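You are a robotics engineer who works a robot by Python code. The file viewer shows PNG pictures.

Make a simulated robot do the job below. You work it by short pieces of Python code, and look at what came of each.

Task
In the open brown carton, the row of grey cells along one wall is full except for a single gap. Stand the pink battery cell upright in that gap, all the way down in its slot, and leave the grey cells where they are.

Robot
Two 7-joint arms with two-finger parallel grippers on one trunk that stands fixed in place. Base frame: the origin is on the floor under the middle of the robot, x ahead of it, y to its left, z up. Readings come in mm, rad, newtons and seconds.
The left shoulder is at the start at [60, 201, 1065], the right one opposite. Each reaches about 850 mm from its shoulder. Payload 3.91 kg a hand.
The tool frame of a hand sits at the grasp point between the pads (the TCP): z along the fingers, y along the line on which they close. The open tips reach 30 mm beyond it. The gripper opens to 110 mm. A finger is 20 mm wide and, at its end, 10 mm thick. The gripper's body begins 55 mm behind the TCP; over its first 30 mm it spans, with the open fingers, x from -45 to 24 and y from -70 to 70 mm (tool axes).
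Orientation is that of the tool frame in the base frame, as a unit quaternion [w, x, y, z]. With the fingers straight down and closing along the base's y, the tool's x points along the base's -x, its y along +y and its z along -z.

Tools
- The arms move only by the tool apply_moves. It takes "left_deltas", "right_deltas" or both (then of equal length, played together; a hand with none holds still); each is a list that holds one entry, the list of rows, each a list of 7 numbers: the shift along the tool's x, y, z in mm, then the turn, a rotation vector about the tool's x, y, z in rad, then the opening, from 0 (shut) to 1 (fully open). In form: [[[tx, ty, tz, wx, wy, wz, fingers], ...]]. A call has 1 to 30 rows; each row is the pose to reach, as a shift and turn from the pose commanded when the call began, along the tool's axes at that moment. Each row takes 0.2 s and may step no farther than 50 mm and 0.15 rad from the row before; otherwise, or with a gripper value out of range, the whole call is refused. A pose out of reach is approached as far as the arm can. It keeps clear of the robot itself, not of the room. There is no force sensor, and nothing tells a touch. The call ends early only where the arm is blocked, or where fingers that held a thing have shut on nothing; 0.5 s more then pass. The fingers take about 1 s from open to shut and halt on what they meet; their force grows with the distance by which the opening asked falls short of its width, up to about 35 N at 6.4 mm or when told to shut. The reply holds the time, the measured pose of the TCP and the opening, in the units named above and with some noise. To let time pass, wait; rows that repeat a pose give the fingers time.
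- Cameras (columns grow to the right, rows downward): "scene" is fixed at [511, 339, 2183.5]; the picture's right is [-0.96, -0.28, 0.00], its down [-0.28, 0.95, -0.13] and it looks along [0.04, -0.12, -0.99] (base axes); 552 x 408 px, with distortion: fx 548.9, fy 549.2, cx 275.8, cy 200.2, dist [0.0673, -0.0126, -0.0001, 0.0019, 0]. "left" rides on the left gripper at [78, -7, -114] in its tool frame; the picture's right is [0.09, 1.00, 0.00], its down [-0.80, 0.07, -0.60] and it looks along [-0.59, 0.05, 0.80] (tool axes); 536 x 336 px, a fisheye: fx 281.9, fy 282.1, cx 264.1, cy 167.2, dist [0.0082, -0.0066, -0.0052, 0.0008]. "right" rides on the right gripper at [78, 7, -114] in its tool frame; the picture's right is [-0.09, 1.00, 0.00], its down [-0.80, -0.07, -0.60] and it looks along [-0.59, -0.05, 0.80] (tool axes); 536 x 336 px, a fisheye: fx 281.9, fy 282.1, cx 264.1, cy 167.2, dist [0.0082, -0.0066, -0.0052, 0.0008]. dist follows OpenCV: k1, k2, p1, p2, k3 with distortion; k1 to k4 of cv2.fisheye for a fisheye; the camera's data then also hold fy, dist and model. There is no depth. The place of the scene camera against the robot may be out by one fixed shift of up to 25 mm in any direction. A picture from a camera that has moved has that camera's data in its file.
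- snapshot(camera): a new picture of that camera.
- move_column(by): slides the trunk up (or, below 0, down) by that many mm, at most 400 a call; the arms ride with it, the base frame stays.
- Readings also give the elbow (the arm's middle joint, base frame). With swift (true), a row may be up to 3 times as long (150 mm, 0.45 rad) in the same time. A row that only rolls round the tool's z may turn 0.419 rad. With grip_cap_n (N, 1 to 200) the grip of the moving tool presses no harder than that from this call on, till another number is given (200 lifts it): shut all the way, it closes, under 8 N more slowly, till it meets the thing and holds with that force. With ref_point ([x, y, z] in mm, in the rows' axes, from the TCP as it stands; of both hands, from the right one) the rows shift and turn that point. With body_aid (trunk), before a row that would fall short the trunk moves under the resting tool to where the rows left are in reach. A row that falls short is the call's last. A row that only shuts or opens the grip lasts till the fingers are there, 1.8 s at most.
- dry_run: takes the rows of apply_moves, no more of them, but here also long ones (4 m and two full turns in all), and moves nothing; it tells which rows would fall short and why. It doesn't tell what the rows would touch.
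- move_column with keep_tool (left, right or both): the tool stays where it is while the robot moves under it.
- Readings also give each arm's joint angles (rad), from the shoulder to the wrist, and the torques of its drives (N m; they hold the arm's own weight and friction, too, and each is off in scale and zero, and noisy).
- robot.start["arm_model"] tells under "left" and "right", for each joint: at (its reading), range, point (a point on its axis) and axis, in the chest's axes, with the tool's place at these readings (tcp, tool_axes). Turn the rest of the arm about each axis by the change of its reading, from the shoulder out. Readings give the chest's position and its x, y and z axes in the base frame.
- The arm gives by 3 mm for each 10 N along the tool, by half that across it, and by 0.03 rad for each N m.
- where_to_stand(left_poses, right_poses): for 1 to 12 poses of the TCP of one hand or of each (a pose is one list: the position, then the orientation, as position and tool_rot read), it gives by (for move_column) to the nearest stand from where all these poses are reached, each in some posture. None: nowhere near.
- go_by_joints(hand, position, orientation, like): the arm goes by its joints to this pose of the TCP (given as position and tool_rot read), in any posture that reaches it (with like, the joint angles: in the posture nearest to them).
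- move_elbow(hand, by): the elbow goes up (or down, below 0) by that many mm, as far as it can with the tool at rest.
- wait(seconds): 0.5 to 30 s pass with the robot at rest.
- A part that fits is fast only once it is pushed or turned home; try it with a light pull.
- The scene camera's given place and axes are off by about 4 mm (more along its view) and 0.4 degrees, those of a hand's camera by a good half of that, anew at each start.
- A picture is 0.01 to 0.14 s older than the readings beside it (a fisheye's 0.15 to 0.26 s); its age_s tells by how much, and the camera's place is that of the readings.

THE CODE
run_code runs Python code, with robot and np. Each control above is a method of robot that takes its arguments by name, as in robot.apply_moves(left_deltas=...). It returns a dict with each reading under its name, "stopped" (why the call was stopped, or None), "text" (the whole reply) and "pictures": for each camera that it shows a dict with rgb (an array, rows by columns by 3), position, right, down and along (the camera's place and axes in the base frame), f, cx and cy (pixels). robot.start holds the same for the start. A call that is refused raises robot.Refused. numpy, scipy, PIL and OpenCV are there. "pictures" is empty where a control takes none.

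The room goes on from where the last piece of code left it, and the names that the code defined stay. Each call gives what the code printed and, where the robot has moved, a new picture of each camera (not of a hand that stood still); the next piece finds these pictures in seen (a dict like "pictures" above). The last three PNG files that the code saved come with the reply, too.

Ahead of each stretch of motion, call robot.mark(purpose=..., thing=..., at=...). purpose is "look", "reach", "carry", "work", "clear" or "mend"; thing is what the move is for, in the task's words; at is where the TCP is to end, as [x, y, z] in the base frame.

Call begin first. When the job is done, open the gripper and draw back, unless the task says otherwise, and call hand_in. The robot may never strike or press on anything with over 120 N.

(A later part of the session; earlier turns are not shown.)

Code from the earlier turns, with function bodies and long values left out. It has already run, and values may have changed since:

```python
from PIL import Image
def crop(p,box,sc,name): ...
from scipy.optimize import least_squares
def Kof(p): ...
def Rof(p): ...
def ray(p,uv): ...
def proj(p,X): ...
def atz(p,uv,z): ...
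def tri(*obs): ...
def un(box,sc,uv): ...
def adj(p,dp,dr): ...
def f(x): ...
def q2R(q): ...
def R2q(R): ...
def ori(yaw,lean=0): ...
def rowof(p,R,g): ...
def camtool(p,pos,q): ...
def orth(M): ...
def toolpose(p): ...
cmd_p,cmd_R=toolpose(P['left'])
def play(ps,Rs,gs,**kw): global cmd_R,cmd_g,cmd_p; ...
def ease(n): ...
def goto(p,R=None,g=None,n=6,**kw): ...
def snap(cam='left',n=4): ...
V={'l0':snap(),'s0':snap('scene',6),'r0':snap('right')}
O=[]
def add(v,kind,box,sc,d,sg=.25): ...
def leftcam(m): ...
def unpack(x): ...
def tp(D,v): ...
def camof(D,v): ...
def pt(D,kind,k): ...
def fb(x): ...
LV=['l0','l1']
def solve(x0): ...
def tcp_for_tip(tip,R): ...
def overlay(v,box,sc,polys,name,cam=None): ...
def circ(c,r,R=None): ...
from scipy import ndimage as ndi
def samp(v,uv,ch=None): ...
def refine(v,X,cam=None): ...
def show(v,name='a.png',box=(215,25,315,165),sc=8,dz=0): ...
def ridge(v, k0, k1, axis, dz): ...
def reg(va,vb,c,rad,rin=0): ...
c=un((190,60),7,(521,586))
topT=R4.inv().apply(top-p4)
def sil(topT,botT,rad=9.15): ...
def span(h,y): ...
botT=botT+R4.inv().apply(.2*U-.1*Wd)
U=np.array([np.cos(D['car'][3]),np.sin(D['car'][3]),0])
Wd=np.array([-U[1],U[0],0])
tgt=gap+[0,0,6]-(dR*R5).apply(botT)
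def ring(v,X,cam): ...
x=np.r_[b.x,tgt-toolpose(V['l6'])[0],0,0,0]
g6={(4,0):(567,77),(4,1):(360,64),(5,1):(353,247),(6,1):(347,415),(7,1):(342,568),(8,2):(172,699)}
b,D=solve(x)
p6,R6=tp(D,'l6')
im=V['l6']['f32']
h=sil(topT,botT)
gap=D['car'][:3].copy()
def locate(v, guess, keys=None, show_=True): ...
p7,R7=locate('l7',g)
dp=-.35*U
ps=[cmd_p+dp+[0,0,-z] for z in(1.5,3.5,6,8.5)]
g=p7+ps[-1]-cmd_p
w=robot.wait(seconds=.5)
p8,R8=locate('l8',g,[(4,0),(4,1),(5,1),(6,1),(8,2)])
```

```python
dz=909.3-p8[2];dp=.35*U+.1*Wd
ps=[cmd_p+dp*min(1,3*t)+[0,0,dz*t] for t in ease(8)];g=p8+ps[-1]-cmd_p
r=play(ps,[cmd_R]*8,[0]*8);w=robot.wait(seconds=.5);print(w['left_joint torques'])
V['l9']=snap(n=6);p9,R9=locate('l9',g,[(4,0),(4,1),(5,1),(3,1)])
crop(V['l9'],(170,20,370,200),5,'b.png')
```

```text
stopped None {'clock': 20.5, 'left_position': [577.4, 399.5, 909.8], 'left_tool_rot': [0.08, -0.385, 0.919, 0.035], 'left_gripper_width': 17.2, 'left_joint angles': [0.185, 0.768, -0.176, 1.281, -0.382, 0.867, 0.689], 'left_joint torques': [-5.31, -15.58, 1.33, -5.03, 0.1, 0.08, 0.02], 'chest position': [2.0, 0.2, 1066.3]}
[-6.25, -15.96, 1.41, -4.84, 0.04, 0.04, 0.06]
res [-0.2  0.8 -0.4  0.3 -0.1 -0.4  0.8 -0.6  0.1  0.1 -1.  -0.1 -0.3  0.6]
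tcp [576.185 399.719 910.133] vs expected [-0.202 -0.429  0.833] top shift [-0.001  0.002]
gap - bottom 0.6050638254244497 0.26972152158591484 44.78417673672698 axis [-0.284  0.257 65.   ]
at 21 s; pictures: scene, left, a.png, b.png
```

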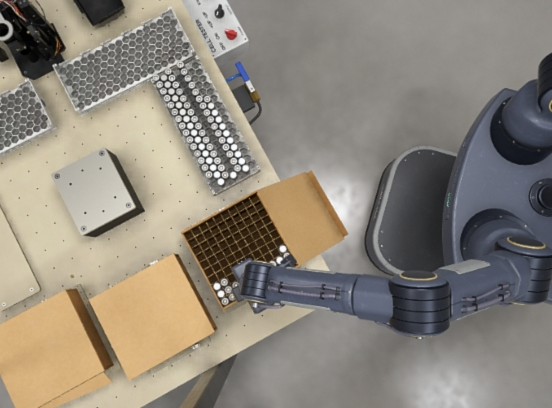

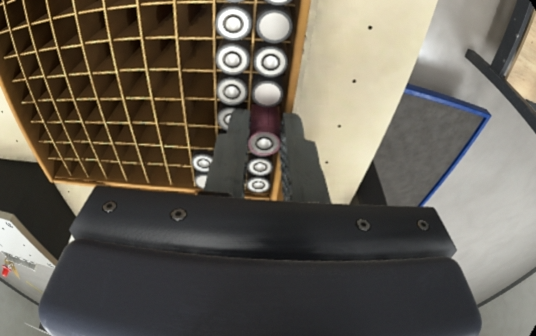

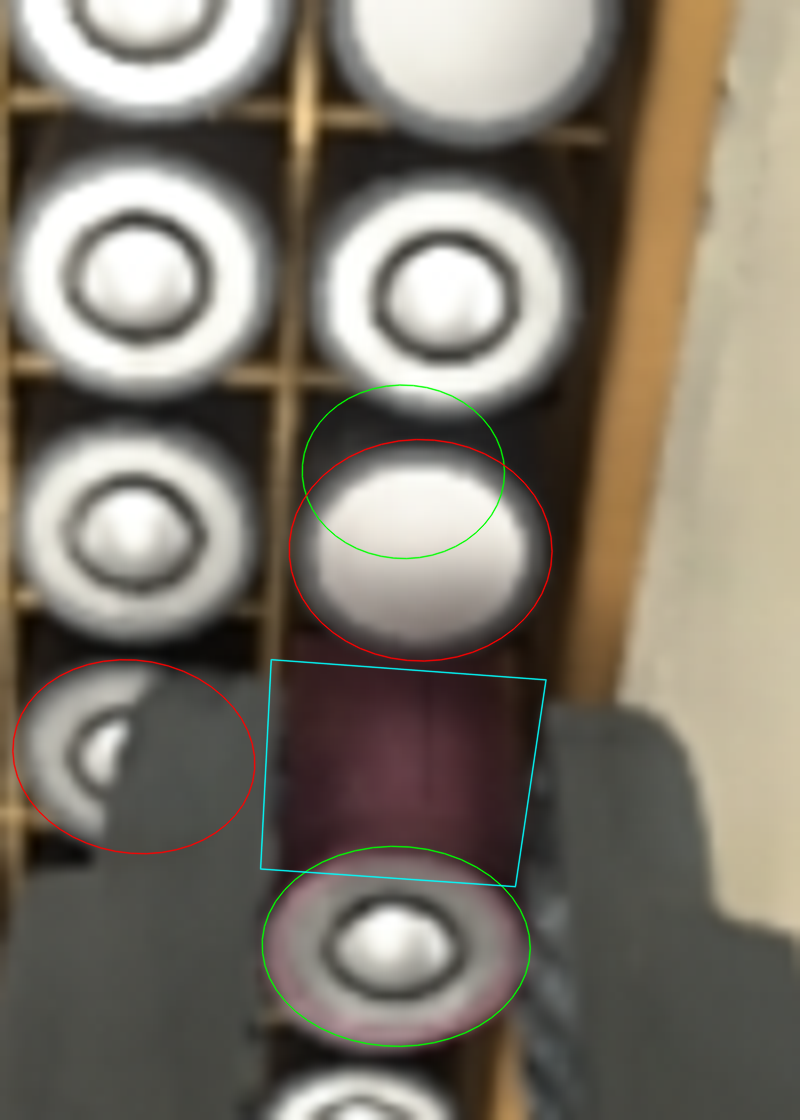

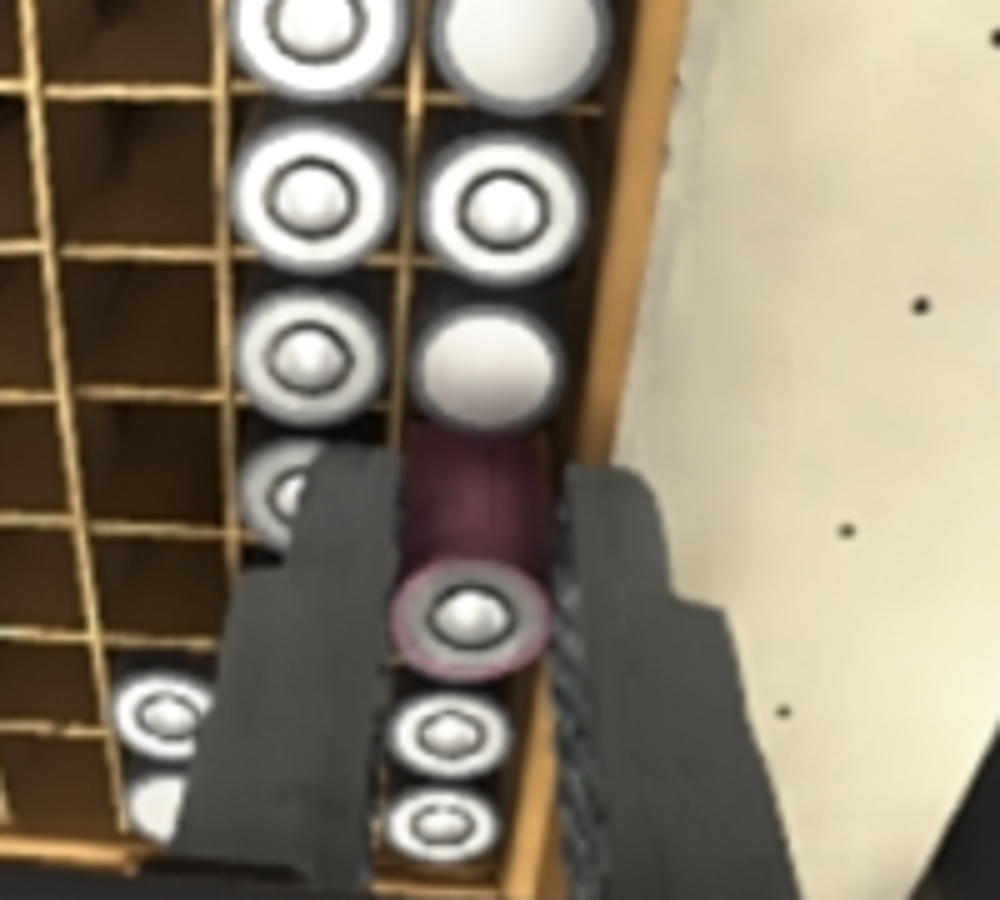

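```python
robot.mark(purpose='clear',thing='pink battery cell',at=[float(v) for v in p9])
r=play([cmd_p],[cmd_R],[.3]);w=robot.wait(seconds=.5);print(w['left_joint torques'],w['left_gripper_width'])
V['l10']=snap(n=6);p10,R10=locate('l10',p9,[(4,0),(4,1),(5,1),(3,1),(8,0),(9,0)],False)
cam=camof(D,'l10');print('pink ring offset',ring('l10',gap,cam))
crop(V['l10'],(170,20,370,200),5,'b.png')
```

```text
stopped None {'clock': 22.1, 'left_position': [576.4, 399.1, 907.6], 'left_tool_rot': [0.079, -0.385, 0.919, 0.035], 'left_gripper_width': 32.9, 'left_joint angles': [0.185, 0.77, -0.178, 1.281, -0.384, 0.866, 0.691], 'left_joint torques': [-6.44, -17.41, 1.05, -5.22, -0.14, -0.2, 0.1], 'chest position': [2.0, 0.1, 1066.2]}
[-6.04, -16.98, 1.31, -5.63, -0.07, -0.12, 0.04] 32.9
res [-1.5  0.   0.5  0.4  0.5 -0.6 -0.1 -0.2 -0.8 -0.   1.3  0.5  0.5 -0.2  0.7 -0.3 -0.2 -0.6]
tcp [575.747 399.436 909.245] vs expected [-0.437 -0.283 -0.888] top shift [-0.032  0.105]
pink ring offset (array([264.148, 123.448]), array([-0.025,  0.302,  4.36 ]))
at 23 s; pictures: scene, left, b.png
```

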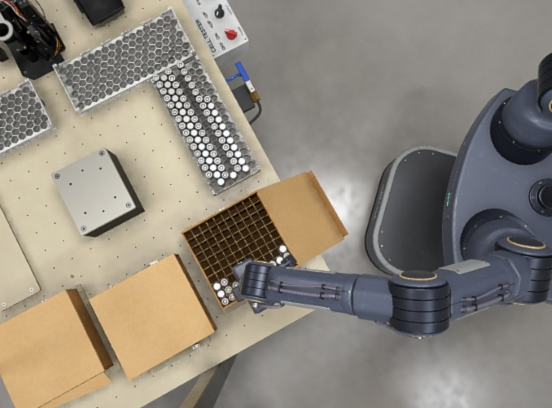

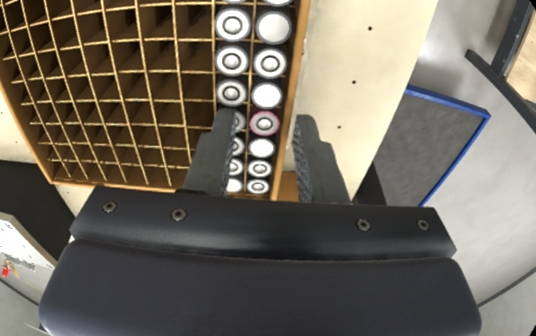

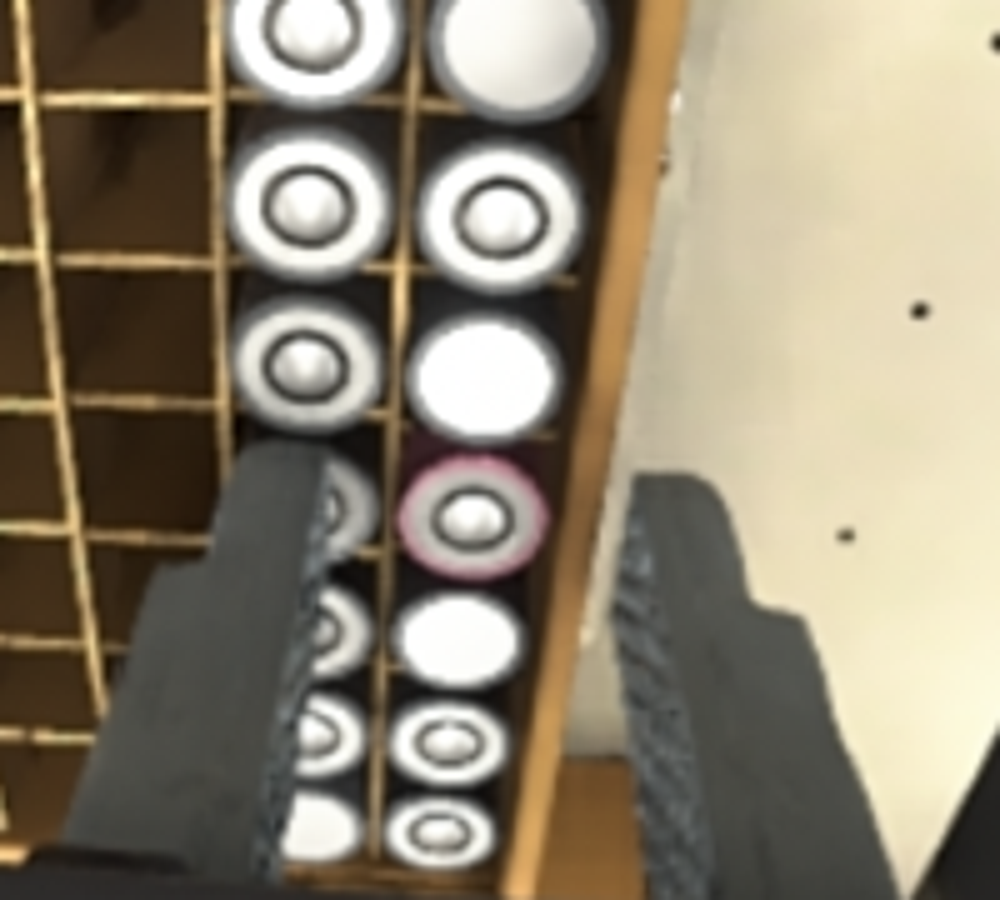

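```python
end=np.array([450,370,1070.])
robot.mark(purpose='clear',thing='pink battery cell',at=[float(v) for v in end])
mid=cmd_p+[0,0,130];T=ease(10)
ps=[(1-t)**2*cmd_p+2*t*(1-t)*mid+t*t*end for t in T]
r=play(ps,[cmd_R]*10,[min(1.,.3+.7*t) for t in T],grip_cap_n=200)
V['s1']=snap('scene',6);V['l11']=snap()
A=[Image.fromarray(V[k]['rgb']).crop((140,50,320,320)).resize((720,1080),Image.BICUBIC) for k in('s0','s1')]
Image.fromarray(np.hstack(A)).save('a.png');crop(V['l11'],(130,50,350,200),5,'b.png')
for n_,cc in dict(carton1=(280,265),carton2=(224,290),carton3=(186,234),tray=(215,170)).items():print(n_,reg('s0','s1',np.array(cc,float),11)[0][:2])
```

```text
stopped None {'clock': 25.0, 'left_position': [448.7, 367.0, 1070.1], 'left_tool_rot': [0.08, -0.387, 0.918, 0.036], 'left_gripper_width': 107.9, 'left_joint angles': [0.03, 0.204, -0.159, 1.653, -0.463, 1.11, 0.766], 'left_joint torques': [-3.35, -8.95, 2.2, -6.16, 0.0, -0.03, -0.01], 'chest position': [0.8, 1.3, 1064.7]}
carton1 [-0.003 -0.005]
carton2 [0.002 0.002]
carton3 [0.006 0.001]
tray [-0.  0.]
at 25 s; pictures: scene, left, a.png, b.png
```

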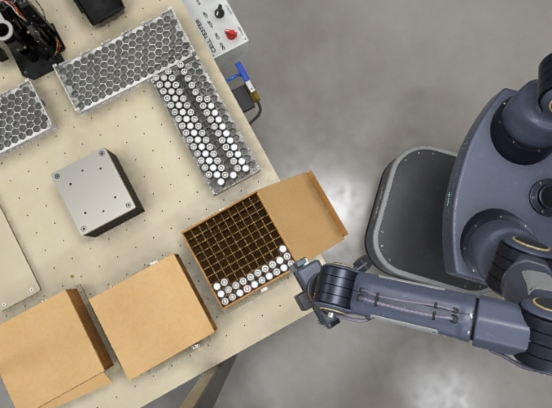

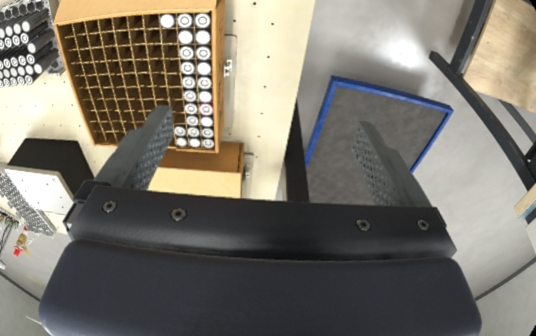

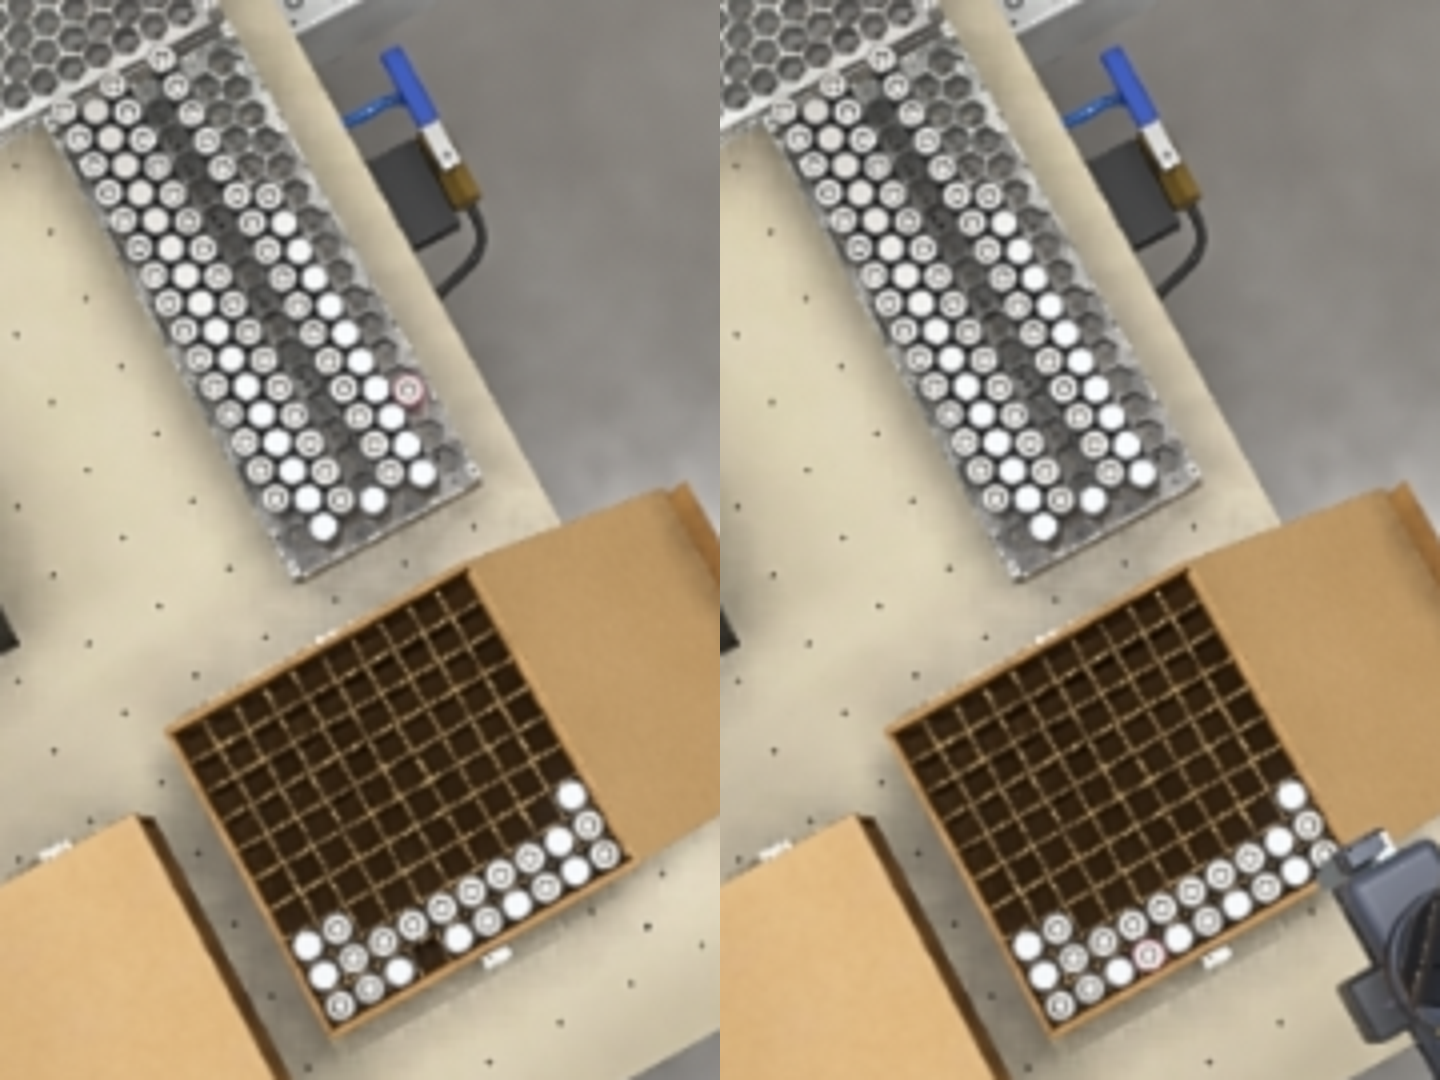

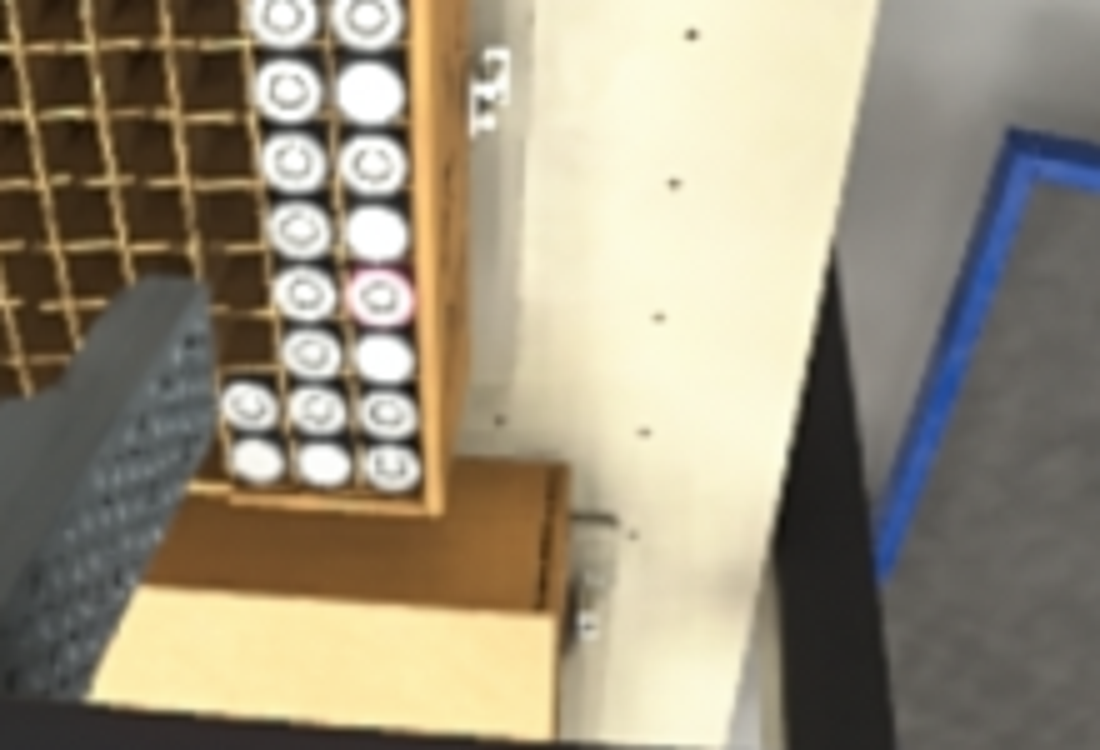

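Request:
hand_in()

```text
Handed in.
```

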